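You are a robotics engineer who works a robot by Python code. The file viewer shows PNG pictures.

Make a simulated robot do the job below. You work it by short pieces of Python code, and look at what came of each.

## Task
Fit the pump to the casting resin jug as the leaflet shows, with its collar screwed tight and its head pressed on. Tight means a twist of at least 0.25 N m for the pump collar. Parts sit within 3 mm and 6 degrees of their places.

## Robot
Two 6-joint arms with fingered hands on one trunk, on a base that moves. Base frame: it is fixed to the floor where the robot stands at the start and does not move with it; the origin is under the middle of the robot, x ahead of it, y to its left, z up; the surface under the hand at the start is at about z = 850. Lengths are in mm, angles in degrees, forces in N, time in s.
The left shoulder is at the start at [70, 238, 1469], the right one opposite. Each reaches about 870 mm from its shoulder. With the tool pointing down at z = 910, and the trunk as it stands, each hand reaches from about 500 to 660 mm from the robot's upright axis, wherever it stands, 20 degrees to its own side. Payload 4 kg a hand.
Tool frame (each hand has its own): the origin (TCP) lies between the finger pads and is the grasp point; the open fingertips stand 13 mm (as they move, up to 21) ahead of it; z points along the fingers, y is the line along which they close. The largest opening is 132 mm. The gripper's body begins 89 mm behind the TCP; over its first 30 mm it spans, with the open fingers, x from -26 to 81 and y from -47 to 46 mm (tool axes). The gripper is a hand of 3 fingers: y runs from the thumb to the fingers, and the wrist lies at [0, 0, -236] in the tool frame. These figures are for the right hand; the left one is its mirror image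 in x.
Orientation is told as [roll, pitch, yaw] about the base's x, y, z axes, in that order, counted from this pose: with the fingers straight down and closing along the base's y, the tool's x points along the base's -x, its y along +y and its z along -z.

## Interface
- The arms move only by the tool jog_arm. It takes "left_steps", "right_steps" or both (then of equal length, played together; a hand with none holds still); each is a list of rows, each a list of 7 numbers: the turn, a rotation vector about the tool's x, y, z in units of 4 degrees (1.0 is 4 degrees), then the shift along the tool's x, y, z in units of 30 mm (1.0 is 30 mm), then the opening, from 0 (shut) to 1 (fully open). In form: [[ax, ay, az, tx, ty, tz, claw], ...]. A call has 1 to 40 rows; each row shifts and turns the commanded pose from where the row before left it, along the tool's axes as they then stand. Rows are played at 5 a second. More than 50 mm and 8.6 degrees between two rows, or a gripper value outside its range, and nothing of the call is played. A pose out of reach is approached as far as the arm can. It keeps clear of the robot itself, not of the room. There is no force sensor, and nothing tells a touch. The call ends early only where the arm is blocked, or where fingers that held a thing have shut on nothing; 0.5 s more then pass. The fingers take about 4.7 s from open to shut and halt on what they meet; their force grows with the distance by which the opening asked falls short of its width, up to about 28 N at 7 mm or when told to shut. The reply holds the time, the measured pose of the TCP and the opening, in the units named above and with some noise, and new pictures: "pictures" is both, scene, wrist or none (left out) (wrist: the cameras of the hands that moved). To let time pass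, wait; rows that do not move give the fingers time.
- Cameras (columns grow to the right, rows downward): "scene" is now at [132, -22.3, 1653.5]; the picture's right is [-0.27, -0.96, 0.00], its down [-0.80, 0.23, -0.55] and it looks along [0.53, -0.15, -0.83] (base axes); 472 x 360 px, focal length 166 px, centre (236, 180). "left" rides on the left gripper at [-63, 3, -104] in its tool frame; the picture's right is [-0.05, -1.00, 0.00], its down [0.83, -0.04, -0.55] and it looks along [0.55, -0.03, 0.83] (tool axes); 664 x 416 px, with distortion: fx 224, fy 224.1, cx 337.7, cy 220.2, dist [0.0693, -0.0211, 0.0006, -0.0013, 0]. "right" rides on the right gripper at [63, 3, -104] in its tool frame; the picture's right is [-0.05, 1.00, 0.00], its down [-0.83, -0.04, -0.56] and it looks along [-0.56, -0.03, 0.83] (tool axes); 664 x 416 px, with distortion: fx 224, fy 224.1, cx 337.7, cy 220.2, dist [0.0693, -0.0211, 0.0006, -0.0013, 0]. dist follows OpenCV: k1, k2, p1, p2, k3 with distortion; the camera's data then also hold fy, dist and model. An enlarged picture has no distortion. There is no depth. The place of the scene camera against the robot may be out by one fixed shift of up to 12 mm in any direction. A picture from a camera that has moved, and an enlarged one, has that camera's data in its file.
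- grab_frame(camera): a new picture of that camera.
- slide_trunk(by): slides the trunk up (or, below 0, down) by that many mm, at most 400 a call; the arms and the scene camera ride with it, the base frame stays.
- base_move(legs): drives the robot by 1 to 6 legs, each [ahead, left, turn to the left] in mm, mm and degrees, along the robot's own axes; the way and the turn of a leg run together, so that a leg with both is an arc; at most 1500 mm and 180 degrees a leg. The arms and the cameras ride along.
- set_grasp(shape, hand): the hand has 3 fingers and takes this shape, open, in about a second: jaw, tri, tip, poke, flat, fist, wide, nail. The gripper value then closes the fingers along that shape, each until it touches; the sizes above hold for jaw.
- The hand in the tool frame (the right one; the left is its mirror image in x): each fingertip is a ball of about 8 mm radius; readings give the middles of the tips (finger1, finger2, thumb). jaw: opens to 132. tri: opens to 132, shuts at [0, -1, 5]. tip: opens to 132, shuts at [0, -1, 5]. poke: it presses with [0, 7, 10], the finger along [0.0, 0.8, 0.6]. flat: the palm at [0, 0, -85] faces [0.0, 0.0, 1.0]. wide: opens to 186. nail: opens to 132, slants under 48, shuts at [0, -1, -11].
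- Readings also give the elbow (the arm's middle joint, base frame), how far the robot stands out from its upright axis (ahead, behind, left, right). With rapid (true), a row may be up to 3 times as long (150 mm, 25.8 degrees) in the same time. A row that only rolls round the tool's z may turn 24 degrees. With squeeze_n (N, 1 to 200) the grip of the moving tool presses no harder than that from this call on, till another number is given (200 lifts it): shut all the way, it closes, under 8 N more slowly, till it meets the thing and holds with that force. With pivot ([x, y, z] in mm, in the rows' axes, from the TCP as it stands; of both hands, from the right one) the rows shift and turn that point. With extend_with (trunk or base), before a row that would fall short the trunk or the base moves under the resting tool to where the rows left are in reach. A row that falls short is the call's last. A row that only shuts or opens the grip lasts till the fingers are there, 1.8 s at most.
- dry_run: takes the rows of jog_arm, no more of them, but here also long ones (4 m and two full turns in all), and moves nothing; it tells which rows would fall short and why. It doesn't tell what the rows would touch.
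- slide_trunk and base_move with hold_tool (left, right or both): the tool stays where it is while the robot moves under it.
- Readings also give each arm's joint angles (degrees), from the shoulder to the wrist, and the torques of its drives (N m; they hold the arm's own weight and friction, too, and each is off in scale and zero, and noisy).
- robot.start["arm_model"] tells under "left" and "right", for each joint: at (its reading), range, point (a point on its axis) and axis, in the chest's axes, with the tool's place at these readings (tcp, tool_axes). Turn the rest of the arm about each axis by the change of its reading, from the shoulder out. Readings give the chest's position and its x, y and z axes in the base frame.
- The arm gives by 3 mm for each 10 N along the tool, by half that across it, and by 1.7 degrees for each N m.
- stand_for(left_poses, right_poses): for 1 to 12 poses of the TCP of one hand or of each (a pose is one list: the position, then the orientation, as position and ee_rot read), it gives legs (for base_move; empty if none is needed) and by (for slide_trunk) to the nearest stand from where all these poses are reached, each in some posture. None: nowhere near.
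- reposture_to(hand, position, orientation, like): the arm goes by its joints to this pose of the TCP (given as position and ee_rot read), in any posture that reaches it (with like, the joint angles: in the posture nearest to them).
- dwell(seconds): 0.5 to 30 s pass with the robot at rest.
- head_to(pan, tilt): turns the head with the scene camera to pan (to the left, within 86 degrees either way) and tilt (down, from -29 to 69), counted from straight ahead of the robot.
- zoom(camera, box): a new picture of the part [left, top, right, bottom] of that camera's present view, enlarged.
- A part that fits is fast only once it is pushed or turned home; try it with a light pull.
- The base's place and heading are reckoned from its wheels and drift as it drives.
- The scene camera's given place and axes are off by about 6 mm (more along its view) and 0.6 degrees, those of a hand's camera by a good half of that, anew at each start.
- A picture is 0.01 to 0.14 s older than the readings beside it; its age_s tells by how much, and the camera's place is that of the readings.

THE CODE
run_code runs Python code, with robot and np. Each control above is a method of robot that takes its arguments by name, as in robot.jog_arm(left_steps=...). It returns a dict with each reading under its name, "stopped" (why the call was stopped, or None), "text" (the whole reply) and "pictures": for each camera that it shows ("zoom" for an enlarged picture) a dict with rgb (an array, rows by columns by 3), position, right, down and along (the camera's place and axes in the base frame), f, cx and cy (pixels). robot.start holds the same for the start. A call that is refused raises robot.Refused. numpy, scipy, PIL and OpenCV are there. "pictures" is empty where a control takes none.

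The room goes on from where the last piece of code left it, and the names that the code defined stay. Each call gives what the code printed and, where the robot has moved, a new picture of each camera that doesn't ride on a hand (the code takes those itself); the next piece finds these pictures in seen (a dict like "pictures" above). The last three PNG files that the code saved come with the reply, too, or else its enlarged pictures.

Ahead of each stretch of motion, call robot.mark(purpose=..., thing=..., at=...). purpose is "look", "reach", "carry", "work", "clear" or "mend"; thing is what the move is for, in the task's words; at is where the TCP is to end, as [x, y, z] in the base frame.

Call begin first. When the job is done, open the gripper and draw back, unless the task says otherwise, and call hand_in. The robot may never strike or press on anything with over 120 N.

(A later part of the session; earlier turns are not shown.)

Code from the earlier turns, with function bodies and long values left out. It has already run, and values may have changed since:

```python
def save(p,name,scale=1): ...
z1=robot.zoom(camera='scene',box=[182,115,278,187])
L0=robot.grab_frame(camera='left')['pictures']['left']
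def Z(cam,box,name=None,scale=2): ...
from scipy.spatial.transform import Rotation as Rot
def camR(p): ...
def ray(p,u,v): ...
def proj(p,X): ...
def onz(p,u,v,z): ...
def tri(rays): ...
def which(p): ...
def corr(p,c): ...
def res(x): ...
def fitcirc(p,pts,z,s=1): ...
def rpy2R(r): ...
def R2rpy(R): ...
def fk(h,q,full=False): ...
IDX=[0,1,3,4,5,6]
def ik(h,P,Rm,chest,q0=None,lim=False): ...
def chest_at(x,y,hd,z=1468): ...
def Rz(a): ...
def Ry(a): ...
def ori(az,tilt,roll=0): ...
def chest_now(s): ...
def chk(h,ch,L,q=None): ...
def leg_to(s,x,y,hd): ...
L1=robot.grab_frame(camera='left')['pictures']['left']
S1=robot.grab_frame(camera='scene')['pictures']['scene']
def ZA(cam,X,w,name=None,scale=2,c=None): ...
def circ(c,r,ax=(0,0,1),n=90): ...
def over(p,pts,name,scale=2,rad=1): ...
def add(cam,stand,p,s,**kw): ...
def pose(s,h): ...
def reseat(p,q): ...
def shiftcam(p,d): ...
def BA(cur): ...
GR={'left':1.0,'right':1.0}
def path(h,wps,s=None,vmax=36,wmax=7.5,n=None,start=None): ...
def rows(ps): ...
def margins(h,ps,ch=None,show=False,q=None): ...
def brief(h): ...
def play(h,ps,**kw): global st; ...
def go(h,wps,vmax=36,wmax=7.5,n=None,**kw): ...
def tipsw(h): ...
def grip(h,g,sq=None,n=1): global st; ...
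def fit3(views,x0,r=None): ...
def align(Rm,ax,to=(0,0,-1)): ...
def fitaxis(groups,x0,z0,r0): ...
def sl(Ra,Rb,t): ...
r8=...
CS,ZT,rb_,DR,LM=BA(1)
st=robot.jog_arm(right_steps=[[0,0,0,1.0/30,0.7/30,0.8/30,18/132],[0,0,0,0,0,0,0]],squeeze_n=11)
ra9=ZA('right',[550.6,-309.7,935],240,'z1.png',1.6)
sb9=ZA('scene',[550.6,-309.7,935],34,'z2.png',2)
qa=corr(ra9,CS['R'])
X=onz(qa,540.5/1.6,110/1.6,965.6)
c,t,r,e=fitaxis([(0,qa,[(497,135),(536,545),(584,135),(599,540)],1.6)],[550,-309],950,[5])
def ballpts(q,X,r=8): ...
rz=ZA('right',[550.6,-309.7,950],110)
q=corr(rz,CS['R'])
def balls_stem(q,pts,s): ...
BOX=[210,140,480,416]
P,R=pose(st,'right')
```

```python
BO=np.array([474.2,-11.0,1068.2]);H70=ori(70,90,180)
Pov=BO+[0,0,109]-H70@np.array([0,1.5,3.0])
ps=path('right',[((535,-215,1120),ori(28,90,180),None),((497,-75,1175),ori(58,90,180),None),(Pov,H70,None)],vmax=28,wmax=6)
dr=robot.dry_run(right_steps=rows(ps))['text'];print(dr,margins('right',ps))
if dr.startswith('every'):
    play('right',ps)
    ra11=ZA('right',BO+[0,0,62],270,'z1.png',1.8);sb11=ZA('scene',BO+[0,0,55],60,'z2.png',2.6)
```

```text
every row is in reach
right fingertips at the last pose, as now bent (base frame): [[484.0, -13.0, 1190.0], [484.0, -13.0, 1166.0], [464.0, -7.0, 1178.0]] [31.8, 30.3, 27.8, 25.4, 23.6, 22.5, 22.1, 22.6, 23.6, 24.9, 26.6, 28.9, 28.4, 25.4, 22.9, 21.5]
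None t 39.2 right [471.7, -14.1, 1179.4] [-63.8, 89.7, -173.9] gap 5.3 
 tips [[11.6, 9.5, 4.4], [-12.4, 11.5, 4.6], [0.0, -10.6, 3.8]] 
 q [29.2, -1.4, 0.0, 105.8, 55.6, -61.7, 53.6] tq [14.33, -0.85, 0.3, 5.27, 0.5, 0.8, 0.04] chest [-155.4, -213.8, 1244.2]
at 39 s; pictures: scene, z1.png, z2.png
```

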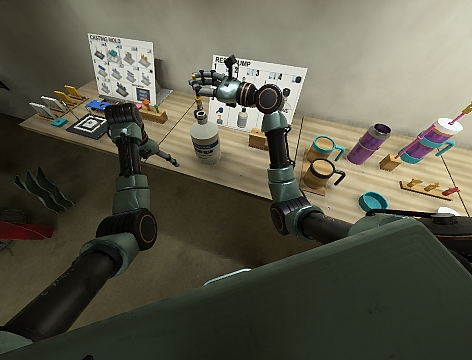

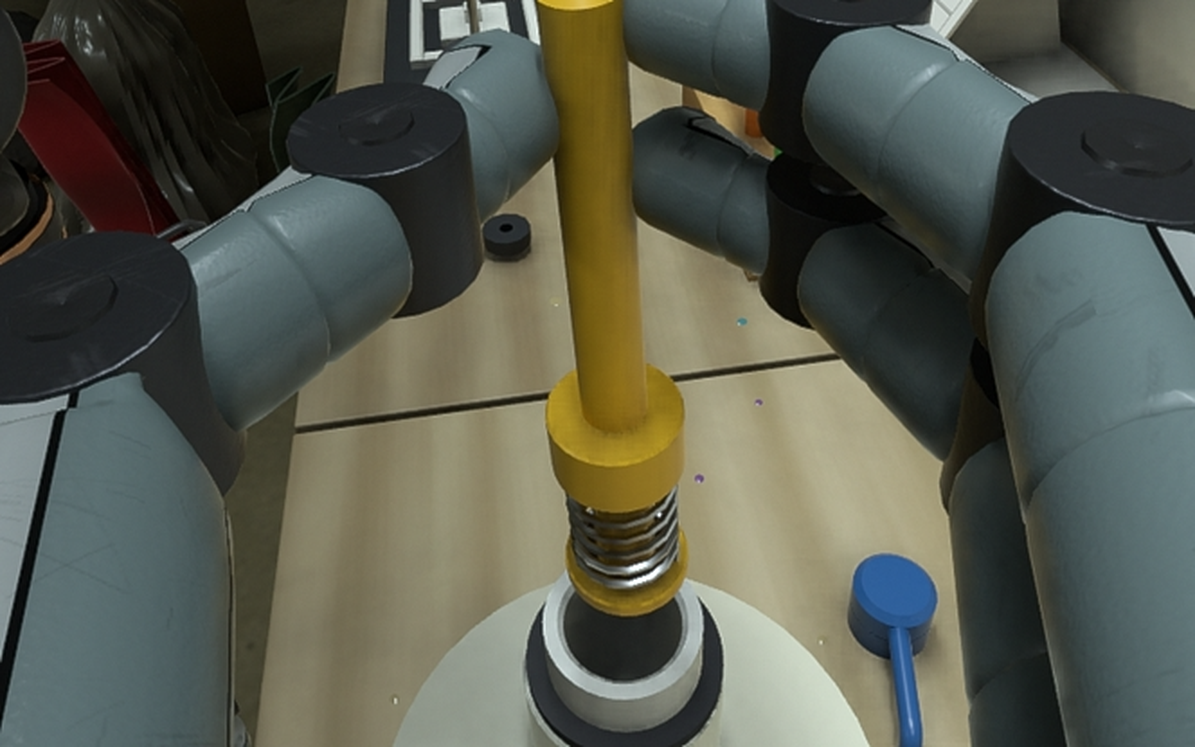

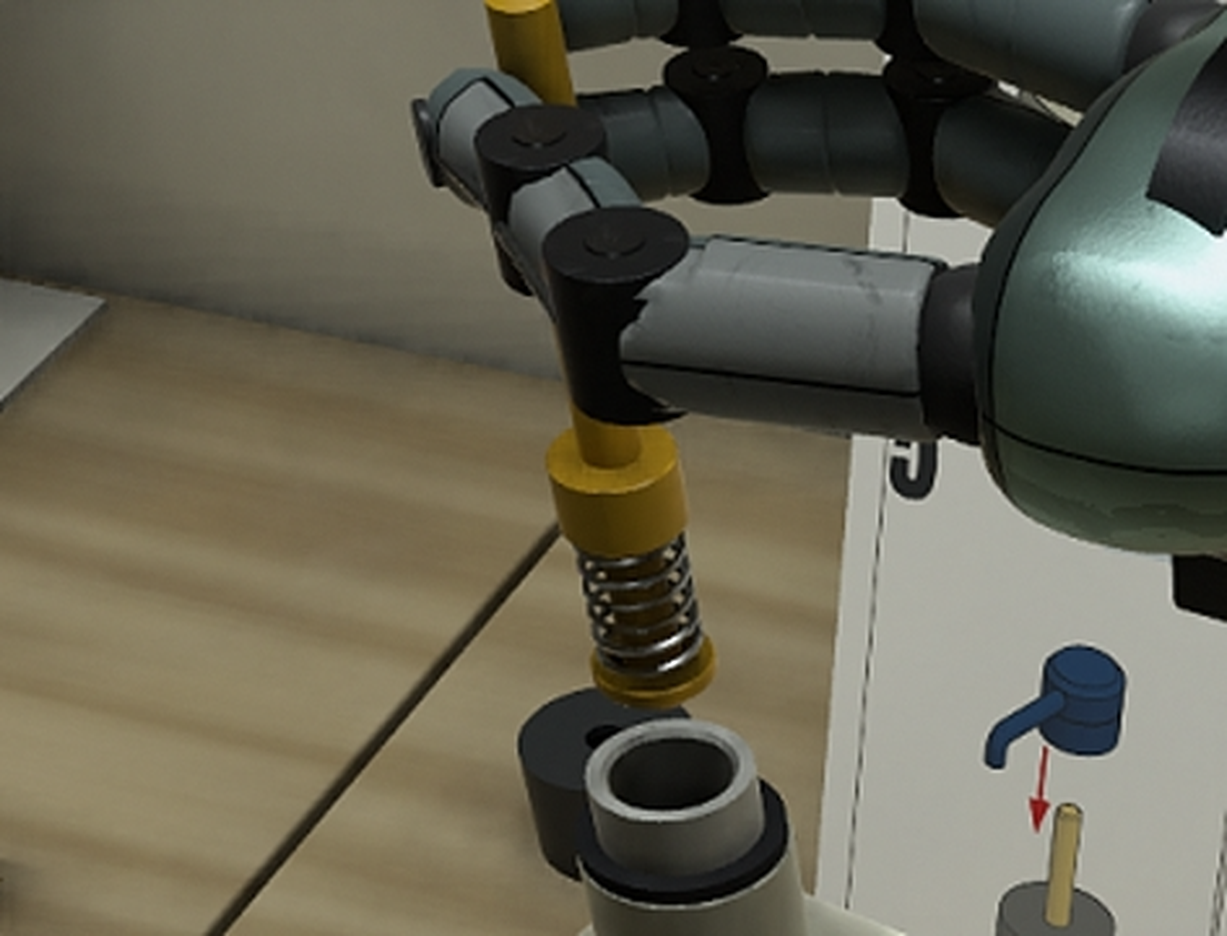

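```python
qa=corr(ra11,CS['R']);qs=corr(sb11,CS['S'])
va=(qa,[(543,628),(704,625),(622,700),(565,678),(682,677)],1.8);vs=(qs,[(585,775),(756,765),(675,718),(665,822)],2.6)
ca=fitcirc(va[0],va[1],1068.2,va[2]);cs_=fitcirc(vs[0],vs[1],1068.2,vs[2]);print(ca,cs_)
qs2=dict(qs);qs2['position']=qs['position']+np.r_[ca[:2]-cs_[:2],0]
G=[(0,qa,[(539,15),(564,240),(579,390),(622,15),(638,240),(647,390)],1.8),(1,qa,[(546,414),(685,411)],1.8),(2,qa,[(566,556),(688,552)],1.8),
(0,qs2,[(486,10),(499,65),(573,412),(556,8),(575,92),(641,440)],2.6),(1,qs2,[(546,465),(559,525),(678,452),(689,515)],2.6),(2,qs2,[(591,668),(717,658)],2.6)]
c,t,r,e=fitaxis(G,ca[:2],1086,[5,10,10]);print(c,t,r,e)
print('foot',tri([ray(qa,627/1.8,556/1.8),ray(qs2,654/2.6,667/2.6)]))
```

```text
[476.01 -12.8   14.82] [475.2  -10.57  14.81]
[477.33 -13.  ] [-1.99 -0.2 ] [ 4.9  10.48 10.52] 0.24807156896441107
foot (array([ 477.28,  -12.83, 1086.85]), [0.06, 0.06])
at 39 s; pictures: none, as the robot has not moved
```

```python
def axis_in_tool(h,c,t,z0):
    P,R=pose(st,h);a=-np.array([np.radians(t[0]),np.radians(t[1]),1]);a/=np.linalg.norm(a)
    return R.T@(np.r_[c,z0]-P),R.T@a
pf,pax=axis_in_tool('right',c,t,1086);P,R=pose(st,'right');Hp=align(R,pax)
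go('right',[(np.r_[ca[:2],1075]-Hp@pf,Hp,None)],n=3)
ra12=ZA('right',BO+[0,0,35],170,'z1.png',1.8);sb12=ZA('scene',BO+[0,0,20],32,'z2.png',2.4)
```

```text
None t 40.0 right [473.4, -13.2, 1166.8] [-64.4, 88.0, -174.4] gap 5.3 
 tips [[11.6, 9.5, 4.4], [-12.4, 11.5, 4.6], [0.0, -10.6, 3.8]] 
 q [28.6, -1.3, 0.0, 104.9, 55.9, -61.4, 53.9] tq [14.54, 0.03, 0.51, 5.16, 0.64, 0.85, -0.01] chest [-155.5, -213.8, 1244.2]
at 40 s; pictures: scene, z1.png, z2.png
```

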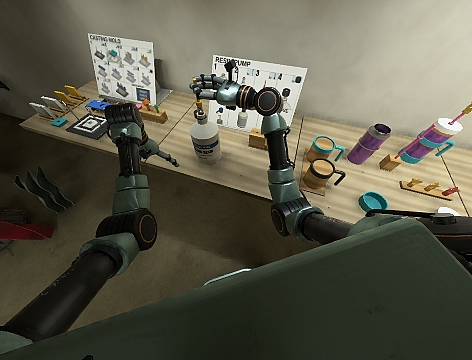

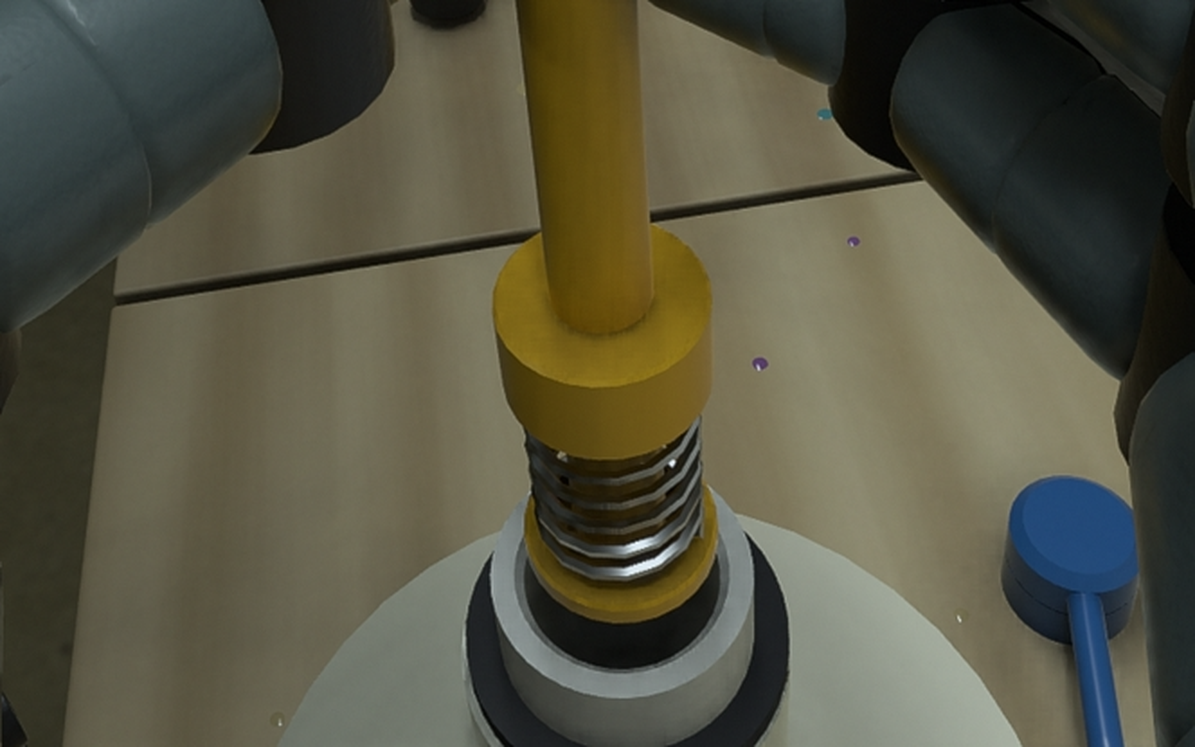

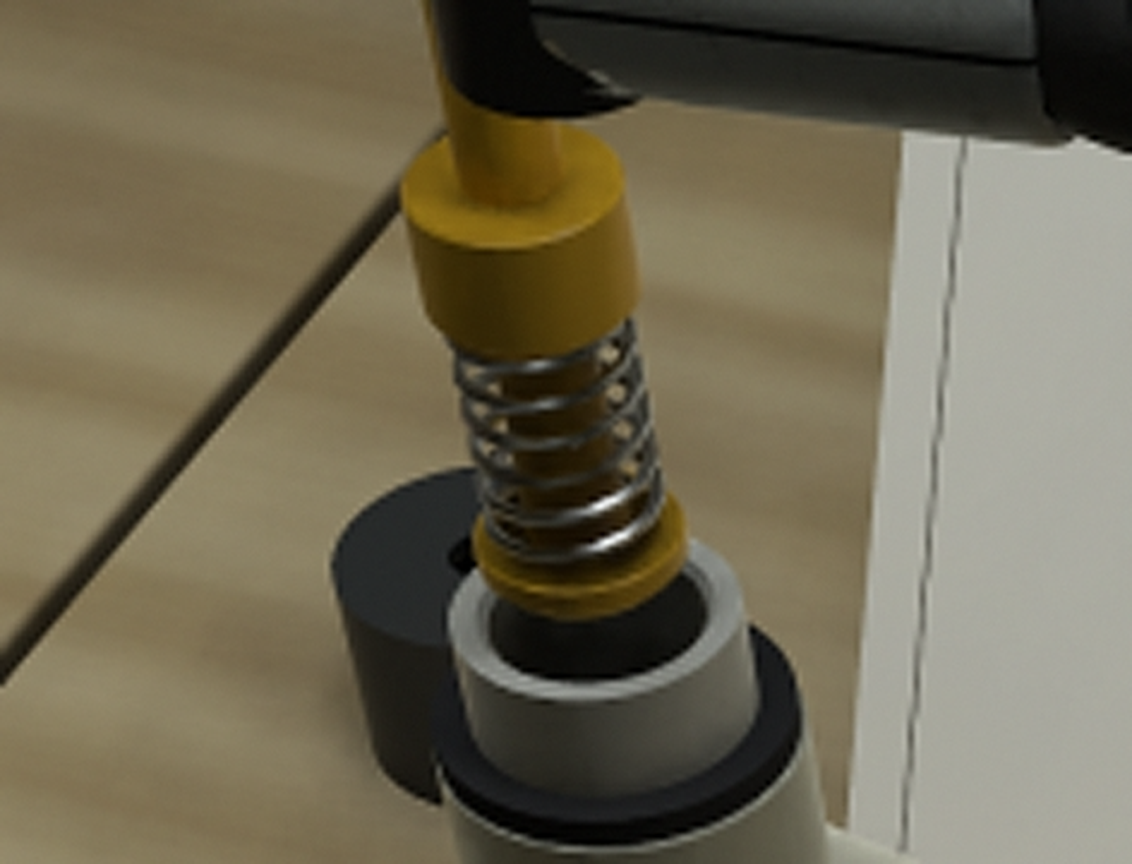

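```python
qa=corr(ra12,CS['R']);qs=corr(sb12,CS['S'])
ca=fitcirc(qa,[(490,578),(755,575),(622,698),(528,660),(718,660)],1068.2,1.8);cs_=fitcirc(qs,[(447,625),(746,600),(580,701),(490,681),(690,672)],1068.2,2.4);print(ca,cs_)
qs2=dict(qs);qs2['position']=qs['position']+np.r_[ca[:2]-cs_[:2],0]
G=[(0,qa,[(516,10),(541,220),(637,10),(650,215)],1.8),(1,qa,[(493,303),(712,298)],1.8),(2,qa,[(524,525),(718,521)],1.8),
(0,qs2,[(422,10),(445,125),(561,125)],2.4),(1,qs2,[(401,197),(423,298),(623,175),(639,280)],2.4),(2,qs2,[(473,545),(686,528)],2.4)]
c,t,r,e=fitaxis(G,ca[:2],1075,[5,10,10]);print(c,t,r,e)
d=ca[:2]-c;print(d)
if np.linalg.norm(d)<1.5:
    P,R=pose(st,'right')
    go('right',[(P+np.r_[d,-3],None,None),(P+np.r_[d,-42],None,None)],vmax=7)
    ra13=ZA('right',BO+[0,0,30],200,'z1.png',1.6);sb13=ZA('scene',BO+[0,0,25],44,'z2.png',2.2)
```

```text
[475.54  -9.77  14.86] [474.86 -10.43  14.88]
[476.07  -9.32] [-0.49 -0.4 ] [ 5.11 10.35 10.52] 0.29421026176564524
[-0.53 -0.45]
None t 42.0 right [473.7, -14.6, 1124.6] [-63.9, 88.0, -173.8] gap 5.1 
 tips [[11.6, 9.5, 4.4], [-12.4, 11.5, 4.6], [0.0, -10.6, 3.8]] 
 q [24.2, -1.1, 0.0, 103.0, 59.3, -58.1, 47.7] tq [13.77, 0.16, 0.12, 5.33, 0.67, 0.77, -0.03] chest [-155.5, -213.9, 1244.2]
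at 42 s; pictures: scene, z1.png, z2.png
```

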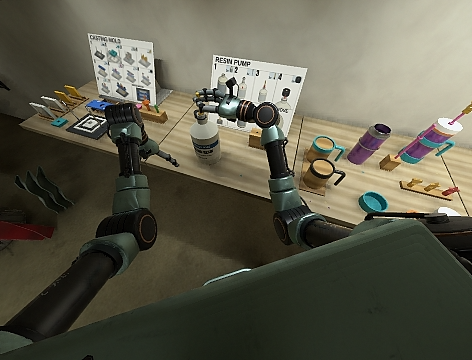

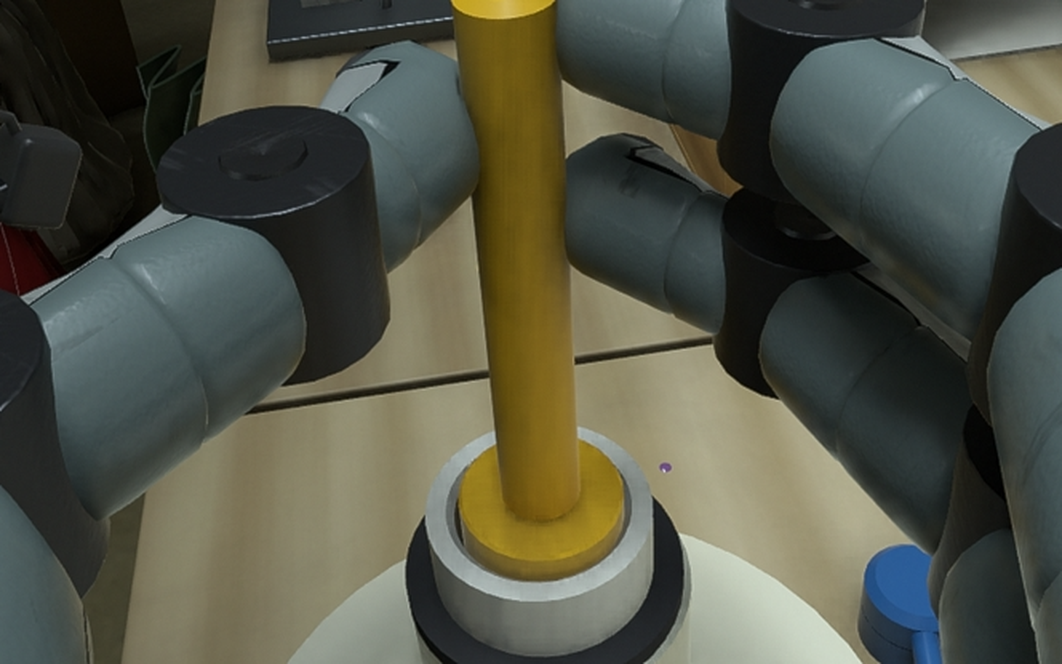

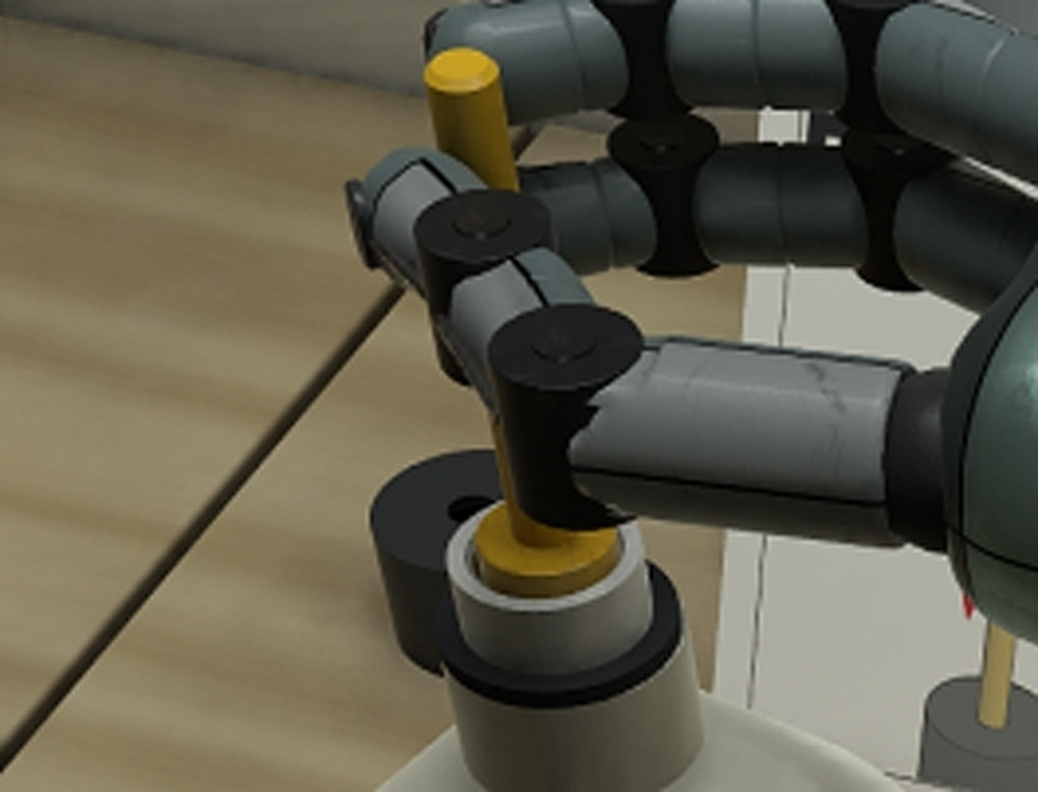

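```python
def jac(h,s=None):
    s=s or st;q=np.array(s[h+'_joint angles'],float);cR=chest_now(s)[1];p0,R0_=fk(h,q);J=[]
    for i in IDX:
        q2=q.copy();q2[i]+=.1;p,R=fk(h,q2);J.append(np.r_[cR@(p-p0)/1000,cR@Rot.from_matrix(R@R0_.T).as_rotvec()]/np.radians(.1))
    return np.array(J) # rows: joints
def force(h,t0):
    J=jac(h);w=1/np.array([.5,.5,.2,.07,.08,.04]);dt=(np.array(st[h+'_joint torques'])-t0)[IDX]
    return -np.linalg.lstsq(J[:,:3]*w[:,None],dt*w,rcond=None)[0]
def shift(h,d,n=1,**kw):
    global st
    P,R=pose(st,h);v=R.T@np.array(d,float)/30/n
    st=robot.jog_arm(**{h+'_steps':[[0,0,0,*map(float,v),GR[h]]]*n},**kw)
t0=np.array(st['right_joint torques'])
for dz,n in ((12,3),(4,1),(3,1),(3,1)):
    shift('right',[0,0,-dz],n);F=force('right',t0);print(st['right_position'],F,st['stopped'])
    if F[2]>2 or st['stopped']:break
ra13=ZA('right',BO+[0,0,30],200,'z1.png',1.6);sb13=ZA('scene',BO+[0,0,25],44,'z2.png',2.2)
```

```text
[473.6, -14.2, 1111.9] [ 0.63  0.67 -0.44] None
[474.0, -14.5, 1108.6] [-0.16 -1.36 -0.29] None
[474.8, -13.5, 1106.8] [ 0.18 -0.58 -0.05] None
[474.6, -14.3, 1103.0] [ 0.19 -0.45 -0.13] None
at 45 s; pictures: scene, z1.png, z2.png
```

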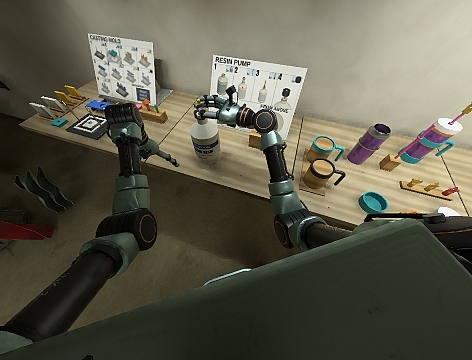

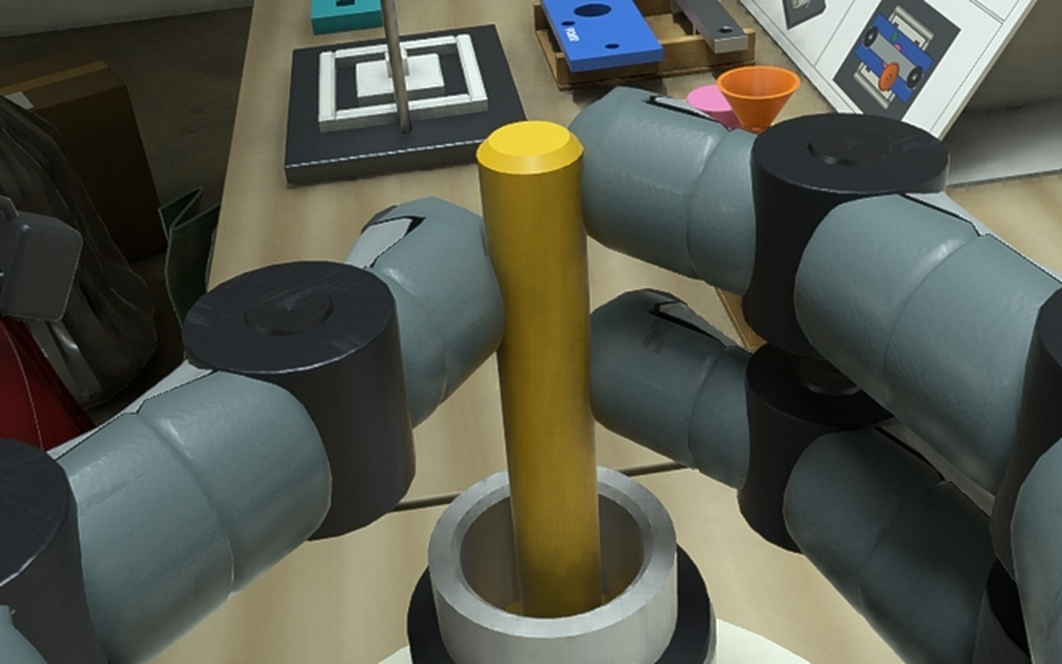

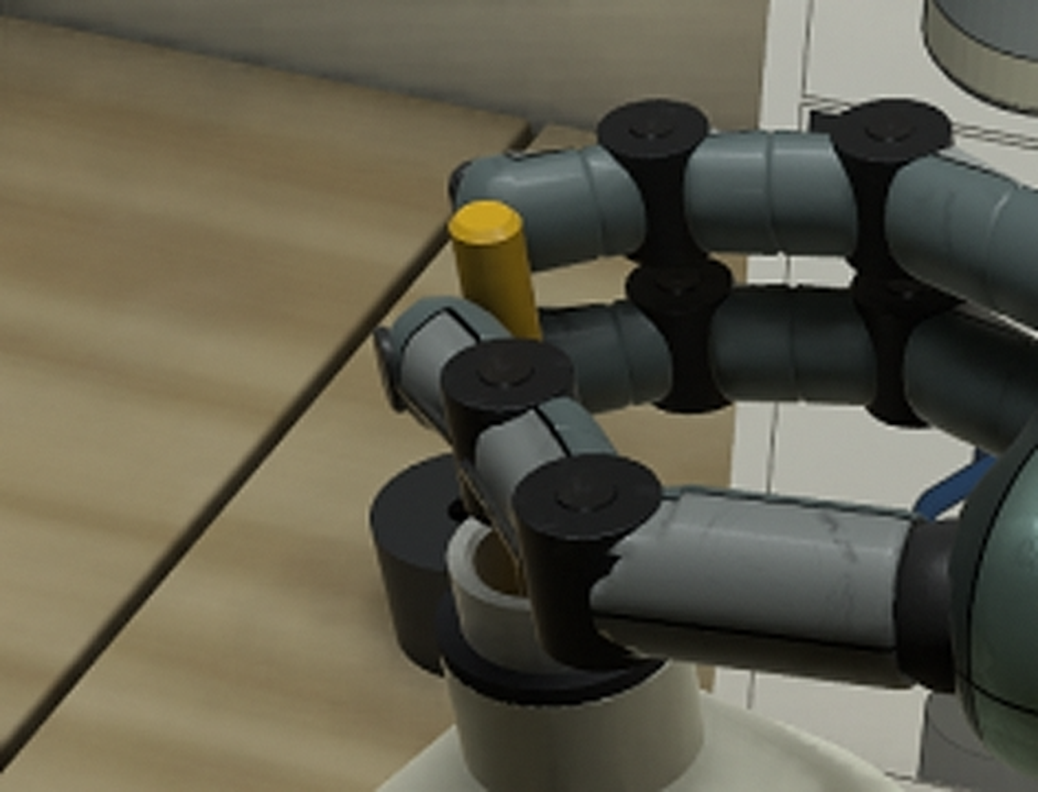

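```python
t0=np.array(st['right_joint torques'])
for dz,n in ((4,1),(4,1),(3,1)):
    shift('right',[0,0,-dz],n);F=force('right',t0);print(st['right_position'],F,st['stopped'],st['right_joint torques'])
    if F[2]>1.2 or st['stopped']:break
ra13=ZA('right',BO+[0,0,30],200,'z1.png',1.6);sb13=ZA('scene',BO+[0,0,25],44,'z2.png',2.2)
```

```text
[473.7, -14.5, 1101.9] [1.32 3.08 4.82] None [10.55, 0.79, 0.13, 3.8, -0.01, -0.08, -0.01]
at 45 s; pictures: scene, z1.png, z2.png
```

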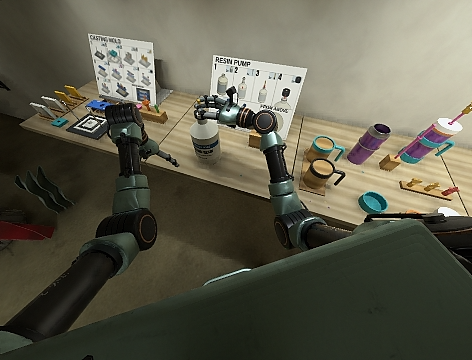

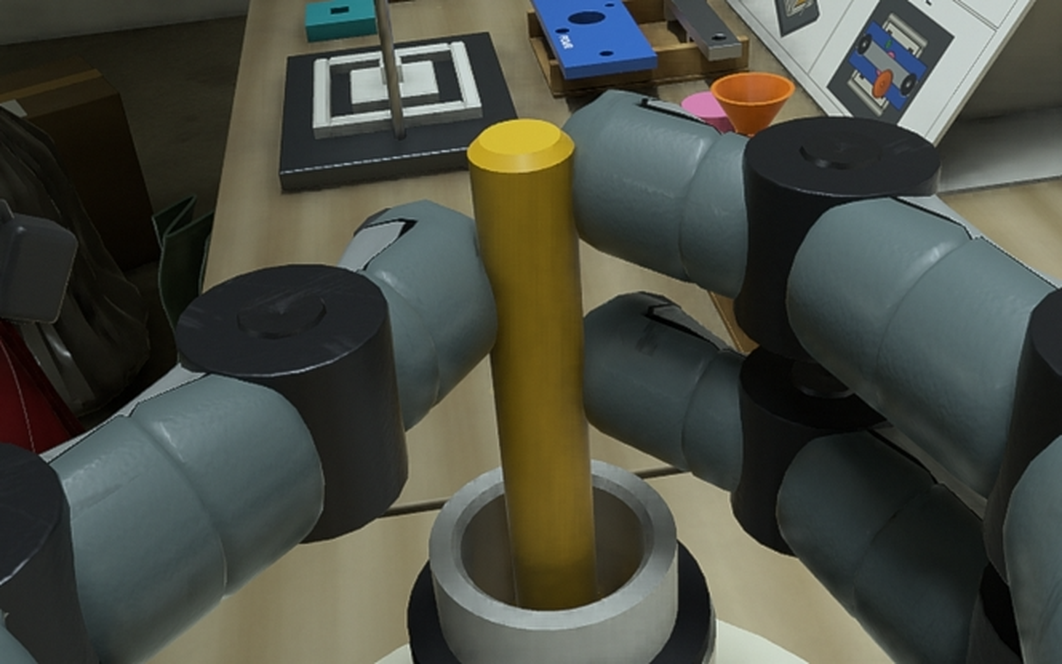

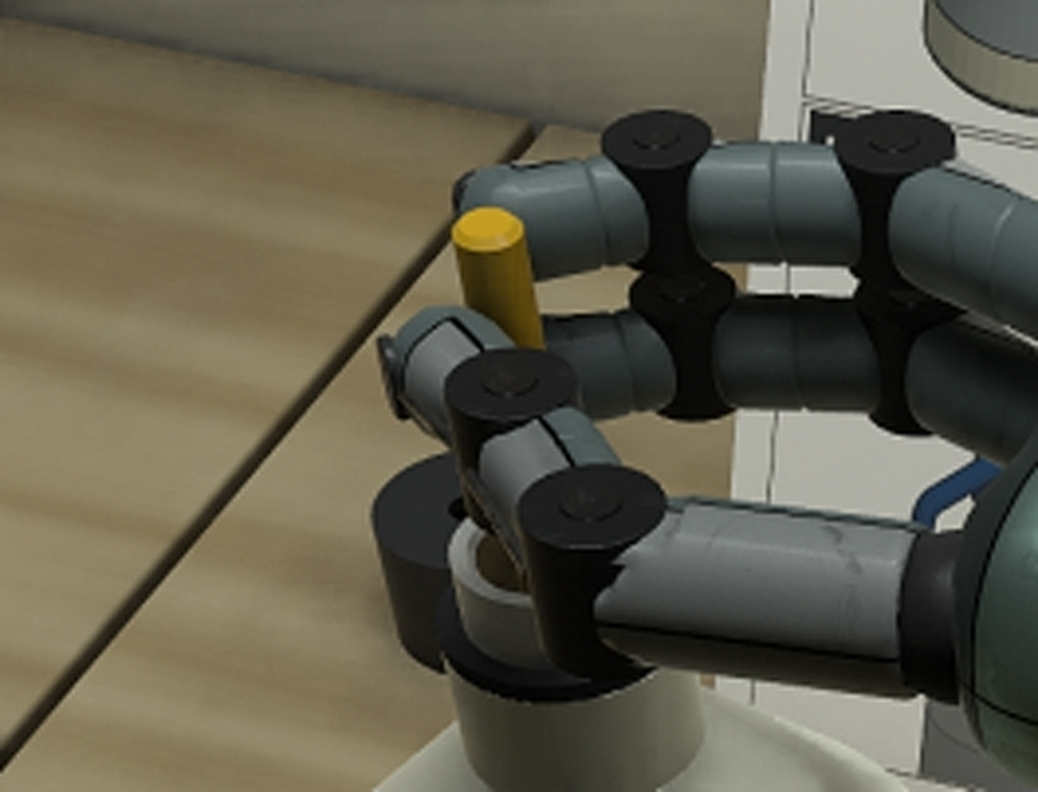

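```python
robot.mark(purpose='clear',thing='plunger',at=[330,-200,1090])
P,R=pose(st,'right');v=R.T@np.array([0,0,2.5])/30
st=robot.jog_arm(right_steps=[[0,0,0,*map(float,v),0],[0,0,0,0,0,0,30/132]]);GR['right']=30/132;brief('right')
def S0cur(p,c='S'): return shiftcam(corr(p,CS[c]),DR[0])
z1p=S0cur(z1['pictures']['zoom']);q8=corr(r8,CS['R'])
B=Rz(12.6)
TL,e=tri([ray(z1p,45/2,120/2),ray(q8,302/1.5,223/1.5)]);print('leaflet TL',TL,e,B@TL)
BLf=onz(z1p,131/2,653/2,852);print('leaflet BL',BLf,B@BLf)
print('collar',B@LM['col'],'head',B@LM['head'])
l0=S0cur(L0,'L');print('funnel stand',B@onz(l0,392/1.6,98/1.6,850),B@onz(l0,393/1.6,22/1.6,850),'washers',B@onz(l0,321/1.6,240/1.6,858),B@onz(l0,235/1.6,218/1.6,858))
for th,hd in ((-60,-48),(-65,-52),(-70,-56),(-73,-60)):
    sh=np.array([474.5,-11,0])-558*np.array([np.cos(np.radians(th)),np.sin(np.radians(th)),0]);b=sh-Rz(hd)@[66,238,0]
    print(th,hd,b,'edge dist',333-(B@b)[0],'d collar',np.linalg.norm((LM['col']-sh)[:2]),'d head',np.linalg.norm((LM['head']-sh)[:2]))
    chk('left',chest_at(b[0],b[1],hd,1490),[('over',(474.5,-11,1146),ori(0,0)),('seat',(474.5,-11,1060),ori(0,0))])
    chk('left',chest_at(b[0],b[1],hd,1244),[('collar',(756,107,870),ori(25,0)),('head',(617,73,868),ori(-30,0))])
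```

```text
None t 46.7 right [474.2, -14.0, 1101.6] [-64.0, 88.1, -173.9] gap 28.3 
 tips [[12.0, 22.9, 5.3], [-12.3, 22.5, 4.9], [0.0, -24.2, 3.9]] 
 q [22.2, -1.1, 0.0, 101.2, 61.5, -56.2, 43.7] tq [13.98, -0.66, 0.41, 5.44, 0.61, 0.62, -0.01] chest [-155.4, -214.2, 1244.1]
leaflet TL [ 847.97   10.64 1114.67] [1.42, 1.42] [ 825.22  195.36 1114.67]
leaflet BL [700.89  42.71 852.  ] [674.69 194.57 852.  ]
collar [714.54 269.09 876.68] head [586.04 206.02 874.15]
funnel stand [586.85 419.04 850.  ] [634.65 419.6  850.  ] washers [449.31 479.86 858.  ] [448.65 555.02 858.  ]
-60 -48 [-25.53 362.04   0.  ] edge dist 436.89206542326923 d collar 669.1717193802842 d head 580.3211586919895
   over [  46.  -14.    0.   65.  -10. -111.  144.] 0.0 3.7
   seat [ 42. -13.   0.  55. -10. -98. 145.] 0.0 10.2
   collar [ 72.  15.   0.  11.   4. -77. 149.] 29.2 8.8
   head [  50.    5.    0.   52.    3. -103.  105.] 0.0 12.3
-65 -52 [ 10.5 400.2   0. ] edge dist 410.0552002545746 d collar 646.672665851926 d head 566.2971103671374
   over [  45.  -15.    0.   65.  -11. -111.  149.] 0.0 3.8
   seat [ 42. -14.   0.  55. -10. -98. 150.] 0.0 9.1
   collar [ 72.  15.   0.  11.   5. -80. 152.] 14.6 8.8
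   head [  47.    4.    0.   59.    3. -106.  110.] 0.0 9.3
-70 -56 [ 49.44 434.98   0.  ] edge dist 379.6427746940691 d collar 623.2784418161365 d head 552.041137265649
   over [  45.  -16.    0.   65.  -12. -111.  153.] 0.0 3.8
   seat [ 42. -15.   0.  55. -11. -98. 155.] 0.0 8.1
   collar [ 69.  15.   0.  16.   5. -85. 156.] 0.0 13.7
   head [  44.    4.    0.   64.    3. -108.  114.] 0.0 6.8
-73 -60 [ 72.24 460.78   0.  ] edge dist 363.0124030922556 d collar 608.8467249110093 d head 543.4151585818124
   over [  45.  -15.    0.   65.  -11. -111.  157.] 0.0 3.8
   seat [ 42. -14.   0.  55. -10. -98. 158.] 0.0 9.1
   collar [ 58.  17.   0.  35.   9. -95. 161.] 0.0 11.1
   head [  42.    5.    0.   68.    4. -110.  118.] 0.0 5.4
at 47 s; pictures: scene
```

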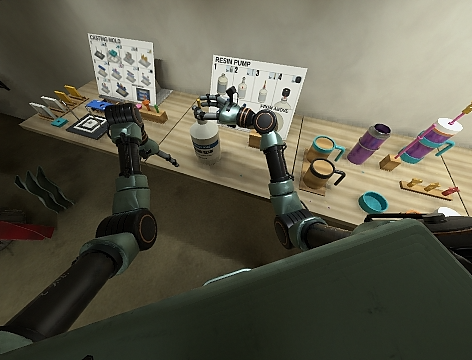

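```python
l1=corr(L1,CS['L']);toR=lambda X:(Rz(-22.7)@(X-[-156.8,-212.1,0]))
for z in (60,120): print('wheels',toR(onz(l1,489/1.5,254/1.5,z)),toR(onz(l1,600/1.5,256/1.5,z)),toR(onz(l1,545/1.5,249/1.5,z)))
s1=corr(S1,CS['S']);print('bags',onz(s1,90,210,0),onz(s1,75,222,0),onz(s1,55,240,0))
J=np.array([474.5,-11,0])
for d,th,hd,T1,T2 in ((560,-73,-60,1465,1390),(575,-76,-63,1435,1360),(575,-76,-63,1435,1390),(595,-80,-67,1385,1340)):
    sh=J-d*np.array([np.cos(np.radians(th)),np.sin(np.radians(th)),0]);b=sh-Rz(hd)@[66,238,0]
    print(d,th,hd,b,'edge dist',333-(B@b)[0],'d collar',np.linalg.norm((LM['col']-sh)[:2]))
    chk('left',chest_at(b[0],b[1],hd,T1),[('over',(474.5,-11,1144),ori(0,0))])
    chk('left',chest_at(b[0],b[1],hd,T2),[('seat',(474.5,-11,1066),ori(0,0))])
    chk('left',chest_at(b[0],b[1],hd,1244),[('collar',(756,107,870),ori(25,0))])
    for azr,tl in ((70,75),(75,80),(80,85),(75,90)):
        Rm=ori(hd+azr,tl,180);chk('right',chest_at(b[0],b[1],hd,T2),[(f'hold{azr},{tl}',J+[0,0,980]-Rm@[0,0,4],Rm)],q=[22,-1,0,80,70,-70,20])
```

```text
wheels [208.73 194.33  60.  ] [ 222.66 -207.67   60.  ] [238.56  -5.7   60.  ]
wheels [232.22 192.62 120.  ] [ 245.44 -188.69  120.  ] [260.52   2.89 120.  ]
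bags [ 504.12 1423.68   -0.  ] [ 363.58 1496.14    0.  ] [ 176.15 1570.57    0.  ]
560 -73 -60 [ 71.66 462.69   0.  ] edge dist 364.00028682542415 d collar 610.581051170824
   over [  47.  -15.    0.   66.  -11. -114.  157.] 0.0 1.0
   seat [  47.  -15.    0.   66.  -11. -114.  157.] 0.0 1.4
   collar [ 59.  17.   0.  34.   9. -94. 161.] 0.0 11.2
   hold70,75 [ 26. -14.   0.  53.  66. -60.  -3.] 0.0 8.8
   hold75,80 [ 33. -12.   0.  38.  77. -64. -15.] 0.0 11.1
   hold80,85 [ 47. -10.   0.  11.  89. -68. -32.] 5.7 8.7
   hold75,90 [ 44. -11.   0.  11.  97. -67. -37.] 4.3 8.7
575 -76 -63 [ 93.37 497.68   0.  ] edge dist 350.4415314160462 d collar 608.8496407113596
   over [  53.  -15.    0.   61.  -10. -115.  161.] 0.0 -0.0
   seat [  53.  -15.    0.   61.  -10. -115.  161.] 0.0 0.3
   collar [ 58.  17.   0.  35.   9. -95. 164.] 0.0 7.9
   hold70,75 [ 28. -14.   0.  55.  63. -62.   2.] 0.0 8.9
   hold75,80 [ 34. -12.   0.  42.  75. -65.  -9.] 0.0 11.2
   hold80,85 [ 50. -10.   0.  11.  89. -69. -29.] 1.4 8.7
   hold75,90 [ 43. -10.   0.  19.  94. -67. -30.] 0.0 12.6
575 -76 -63 [ 93.37 497.68   0.  ] edge dist 350.4415314160462 d collar 608.8496407113596
   over [  53.  -15.    0.   61.  -10. -115.  161.] 0.0 -0.0
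   seat [  51.  -15.    0.   60.  -10. -111.  161.] 0.0 4.1
   collar [ 58.  17.   0.  35.   9. -95. 164.] 0.0 7.9
   hold70,75 [ 30. -13.   0.  47.  68. -59.  -5.] 0.0 9.8
   hold75,80 [ 39. -11.   0.  28.  81. -63. -20.] 0.0 12.0
   hold80,85 [ 48. -10.   0.  11.  89. -66. -31.] 13.1 8.7
   hold75,90 [ 45. -10.   0.  11.  97. -65. -36.] 11.3 8.7
595 -80 -67 [126.31 542.72   0.  ] edge dist 328.1217349468593 d collar 606.0910215378335
   over [  62.  -15.    0.   53.   -8. -116.  167.] 0.0 -1.2
   seat [  59.  -15.    0.   53.   -8. -113.  166.] 0.0 2.3
   collar [ 57.  17.   0.  38.   9. -96. 169.] 0.0 3.4
   hold70,75 [ 32. -13.   0.  53.  64. -62.   4.] 0.0 9.6
   hold75,80 [ 38. -11.   0.  39.  75. -65.  -8.] 0.0 11.9
   hold80,85 [ 52. -10.   0.  11.  88. -69. -26.] 4.3 8.8
   hold75,90 [ 50. -10.   0.  11.  96. -67. -32.] 1.0 8.7
at 47 s; pictures: none, as the robot has not moved
```

```python
d,th,hd=570,-74.5,-61.5
sh=J-d*np.array([np.cos(np.radians(th)),np.sin(np.radians(th)),0]);bL=sh-Rz(hd)@[66,238,0];print(bL,np.linalg.norm((LM['col']-sh)[:2]))
x0,y0,h0=st['robot x, y, heading']
def LtoNow(X): return Rz(h0-hd)@(np.array(X)-bL)+[x0,y0,0]
Pl=LtoNow(np.r_[LM['col'][:2],960]+B.T@[-35,60,0]);Rl=ori(28+h0-hd,0);print(Pl)
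P,R=pose(st,'right')
def play2(pl,pr,**kw):
    global st
    a,b=rows(pl),rows(pr);st=robot.jog_arm(left_steps=a,right_steps=b,**kw);GR['left']=a[-1][-1];GR['right']=b[-1][-1];brief('left');brief('right')
    if st['stopped']:print(st['text'])
pl=path('left',[((Pl+pose(st,'left')[0])/2+[-5,0,22],sl(pose(st,'left')[1],Rl,.5),98),(Pl,Rl,64)],n=13)
pr=path('right',[(P-R[:,2]*70+[0,0,2],None,None),((372,-160,1040),H70,45),((335,-172,960),H70,60)],n=13)
dr=robot.dry_run(left_steps=rows(pl),right_steps=rows(pr))['text'];print(dr,margins('left',pl),margins('right',pr))
print([p[0].round(0) for p in pr])
if dr.startswith('every'):
    play2(pl,pr)
    sb14=ZA('scene',BO+[0,0,10],44,'z2.png',2.2)
```

```text
[ 81.52 482.71   0.  ] 611.9264516261803
[218.31 405.63 960.  ]
left hand would fall short: row 2, 3, 4, 5 (row 2: joint 5 at its end (1 is at the shoulder); short by 24.0 mm and 7.0 degrees; the last pose is in reach with the trunk moved by 50.0 mm; with extend_with the robot looks for a place from which the rows are in reach)
left fingertips at the last pose, as now bent (base frame): [[145.0, 389.0, 956.0], [154.0, 367.0, 956.0], [287.0, 434.0, 957.0]]
right fingertips at the last pose, as now bent (base frame): [[358.0, -174.0, 973.0], [358.0, -175.0, 949.0], [313.0, -160.0, 961.0]] [1.0, -0.3, -2.6, -4.8, -6.6, -7.8, -8.4, -8.4, -8.2, -7.6, -6.8, -5.7, -4.7, -4.0] [22.1, 23.9, 27.5, 32.1, 31.3, 28.1, 25.4, 23.4, 22.1, 21.7, 22.3, 23.9, 25.9, 27.1]
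[array([ 474.,  -14., 1102.]), array([ 471.,  -25., 1103.]), array([ 465.,  -46., 1104.]), array([ 456.,  -69., 1105.]), array([ 444.,  -91., 1103.]), array([ 429., -110., 1096.]), array([ 414., -127., 1084.]), array([ 399., -142., 1070.]), array([ 383., -153., 1054.]), array([ 369., -161., 1035.]), array([ 356., -167., 1014.]), array([ 346., -170.,  991.]), array([ 339., -172.,  971.]), array([ 335., -172.,  960.])]
at 47 s; pictures: scene
```

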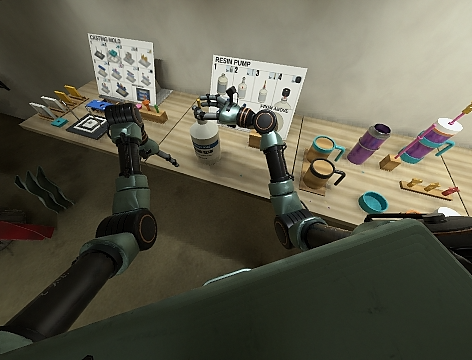

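```python
shN=np.array([x0,y0,0])+Rz(h0)@[66,238,0]
def pol(a,d,z,c=None): return (shN if c is None else c)+np.array([d*np.cos(np.radians(a)),d*np.sin(np.radians(a)),z])
v=LtoNow(LM['col'])-shN;a1=np.degrees(np.arctan2(v[1],v[0]))+5;v=pose(st,'left')[0]-shN;a0=np.degrees(np.arctan2(v[1],v[0]));print(a0,a1)
Rl=ori(31+h0-hd,0);R0l=pose(st,'left')[1]
pl=path('left',[(pol(a0+(a1-a0)*t,d_,z_),sl(R0l,Rl,t),132-68*t) for t,d_,z_ in((.33,575,915),(.66,596,938),(1,606,958))],n=14)
pr=path('right',[(P-R[:,2]*70+[0,0,2],None,None),((372,-160,1040),H70,45),((335,-172,960),H70,60)],n=14)
dr=robot.dry_run(left_steps=rows(pl),right_steps=rows(pr))['text'];print(dr,margins('left',pl))
if dr.startswith('every'):
    play2(pl,pr)
    sb14=ZA('scene',BO+[0,0,10],44,'z2.png',2.2)
```

```text
14.14936635011482 44.25376172501017
every row is in reach
left fingertips at the last pose, as now bent (base frame): [[174.0, 435.0, 954.0], [184.0, 413.0, 954.0], [314.0, 487.0, 955.0]]
right fingertips at the last pose, as now bent (base frame): [[358.0, -174.0, 973.0], [357.0, -175.0, 949.0], [313.0, -160.0, 961.0]] [1.0, 1.1, 1.6, 2.3, 3.3, 4.5, 5.3, 5.7, 5.9, 6.3, 6.7, 6.9, 7.0, 7.0, 6.6]
None t 50.7 left [246.7, 456.6, 958.6] [-0.1, 0.1, 115.0] gap 63.6 
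 tips [[-12.1, 39.7, 5.5], [12.1, 39.9, 3.9], [0.1, -41.0, 4.5]] 
 q [59.5, 23.9, 0.0, 47.9, 12.7, -108.9, 165.7] tq [17.51, 4.4, -3.25, 5.21, 0.15, 0.04, 0.08] chest [-157.6, -214.5, 1243.4]
None t 50.7 right [335.0, -171.2, 960.3] [-38.0, 89.9, -148.2] gap 58.8 
 tips [[11.5, 38.6, 5.6], [-12.5, 38.2, 5.9], [-0.2, -38.2, 3.7]] 
 q [-20.5, 25.4, 0.0, 117.8, 107.0, -35.7, 8.3] tq [3.46, 5.22, 0.17, 5.82, 0.65, 0.23, 0.06] chest [-157.6, -214.5, 1243.4]
at 51 s; pictures: scene, z2.png
```

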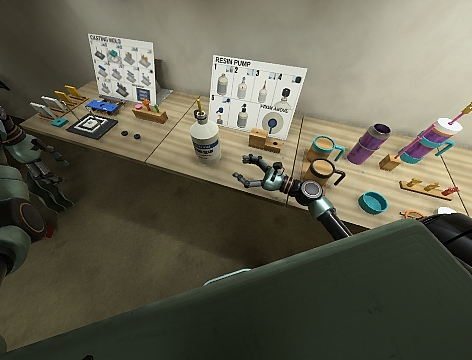

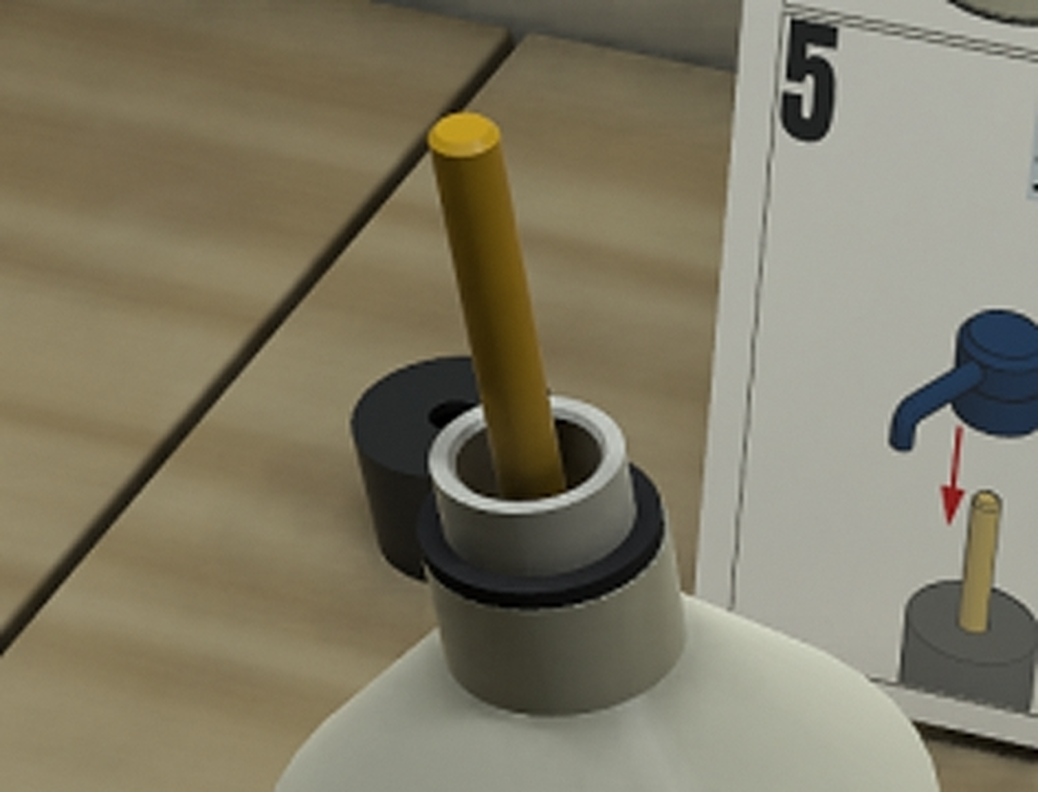

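```python
lg=leg_to(st,bL[0],bL[1],hd);print(lg)
x0,y0,h0=st['robot x, y, heading'];b=np.array([x0,y0,0.]);h=h0
Pl_,Rl_=pose(st,'left');Pr_,Rr_=pose(st,'right')
pts={'L':Pl_,'Lf':Pl_+Rl_@[0,70,0],'Lt':Pl_+Rl_@[0,-70,0],'R':Pr_,'Rw':Pr_+Rr_@[0,0,-236],'Rw2':Pr_+Rr_@[0,45,-280],'Re':np.array(st['right_elbow'])}
loc={k:Rz(-h0)@(v-b) for k,v in pts.items()};tr={k:[] for k in pts};bs=[]
for i in range(40):
    b=b+Rz(h+lg[2]/80)@[lg[0]/40,lg[1]/40,0];h+=lg[2]/40;bs.append(b)
    for k in pts: tr[k].append(b+Rz(h)@loc[k])
print(b,h,np.min(bs,0))
for k in tr:
    T=np.array(tr[k]);print(k,T[0],T[-1],'jug',np.linalg.norm(T[:,:2]-J[:2],axis=1).min().round(),'mug',np.linalg.norm(T[:,:2]-[384,-472],axis=1).min().round())
s=Z('scene',[20,50,340,294]);over(corr(s,CS['S']),[np.c_[np.array(tr[k])[:,:2],np.full(40,850)] for k in('L','Lf','Lt','R','Rw2')],'z1.png',2.6,2)
s2=Z('scene',[125,85,185,130],'z2.png',2)
```

```text
[-7.212039599405679, 805.331203395945, -84.1]
[ 81.54 482.75   0.  ] -61.49999999999997 [-201.04 -193.84    0.  ]
L [263.41 460.   958.6 ] [788.59 149.96 958.6 ] jug 353.0 mug 742.0
Lf [198.93 432.76 958.48] [752.64 210.03 958.48] jug 355.0 mug 775.0
Lt [327.9  487.23 958.72] [824.54  89.9  958.72] jug 364.0 mug 714.0
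R [ 328.62 -170.62  960.3 ] [173.19  -2.4  960.3 ] jug 216.0 mug 306.0
Rw [ 239.06 -388.96  960.62] [-55.5   55.89 960.62] jug 445.0 mug 167.0
Rw2 [ 264.   -446.75  960.64] [-109.25   23.15  960.64] jug 484.0 mug 123.0
Re [ -35.9 -548.8  960.4] [-252.05  305.92  960.4 ] jug 741.0 mug 427.0
at 51 s; pictures: z1.png, z2.png
```

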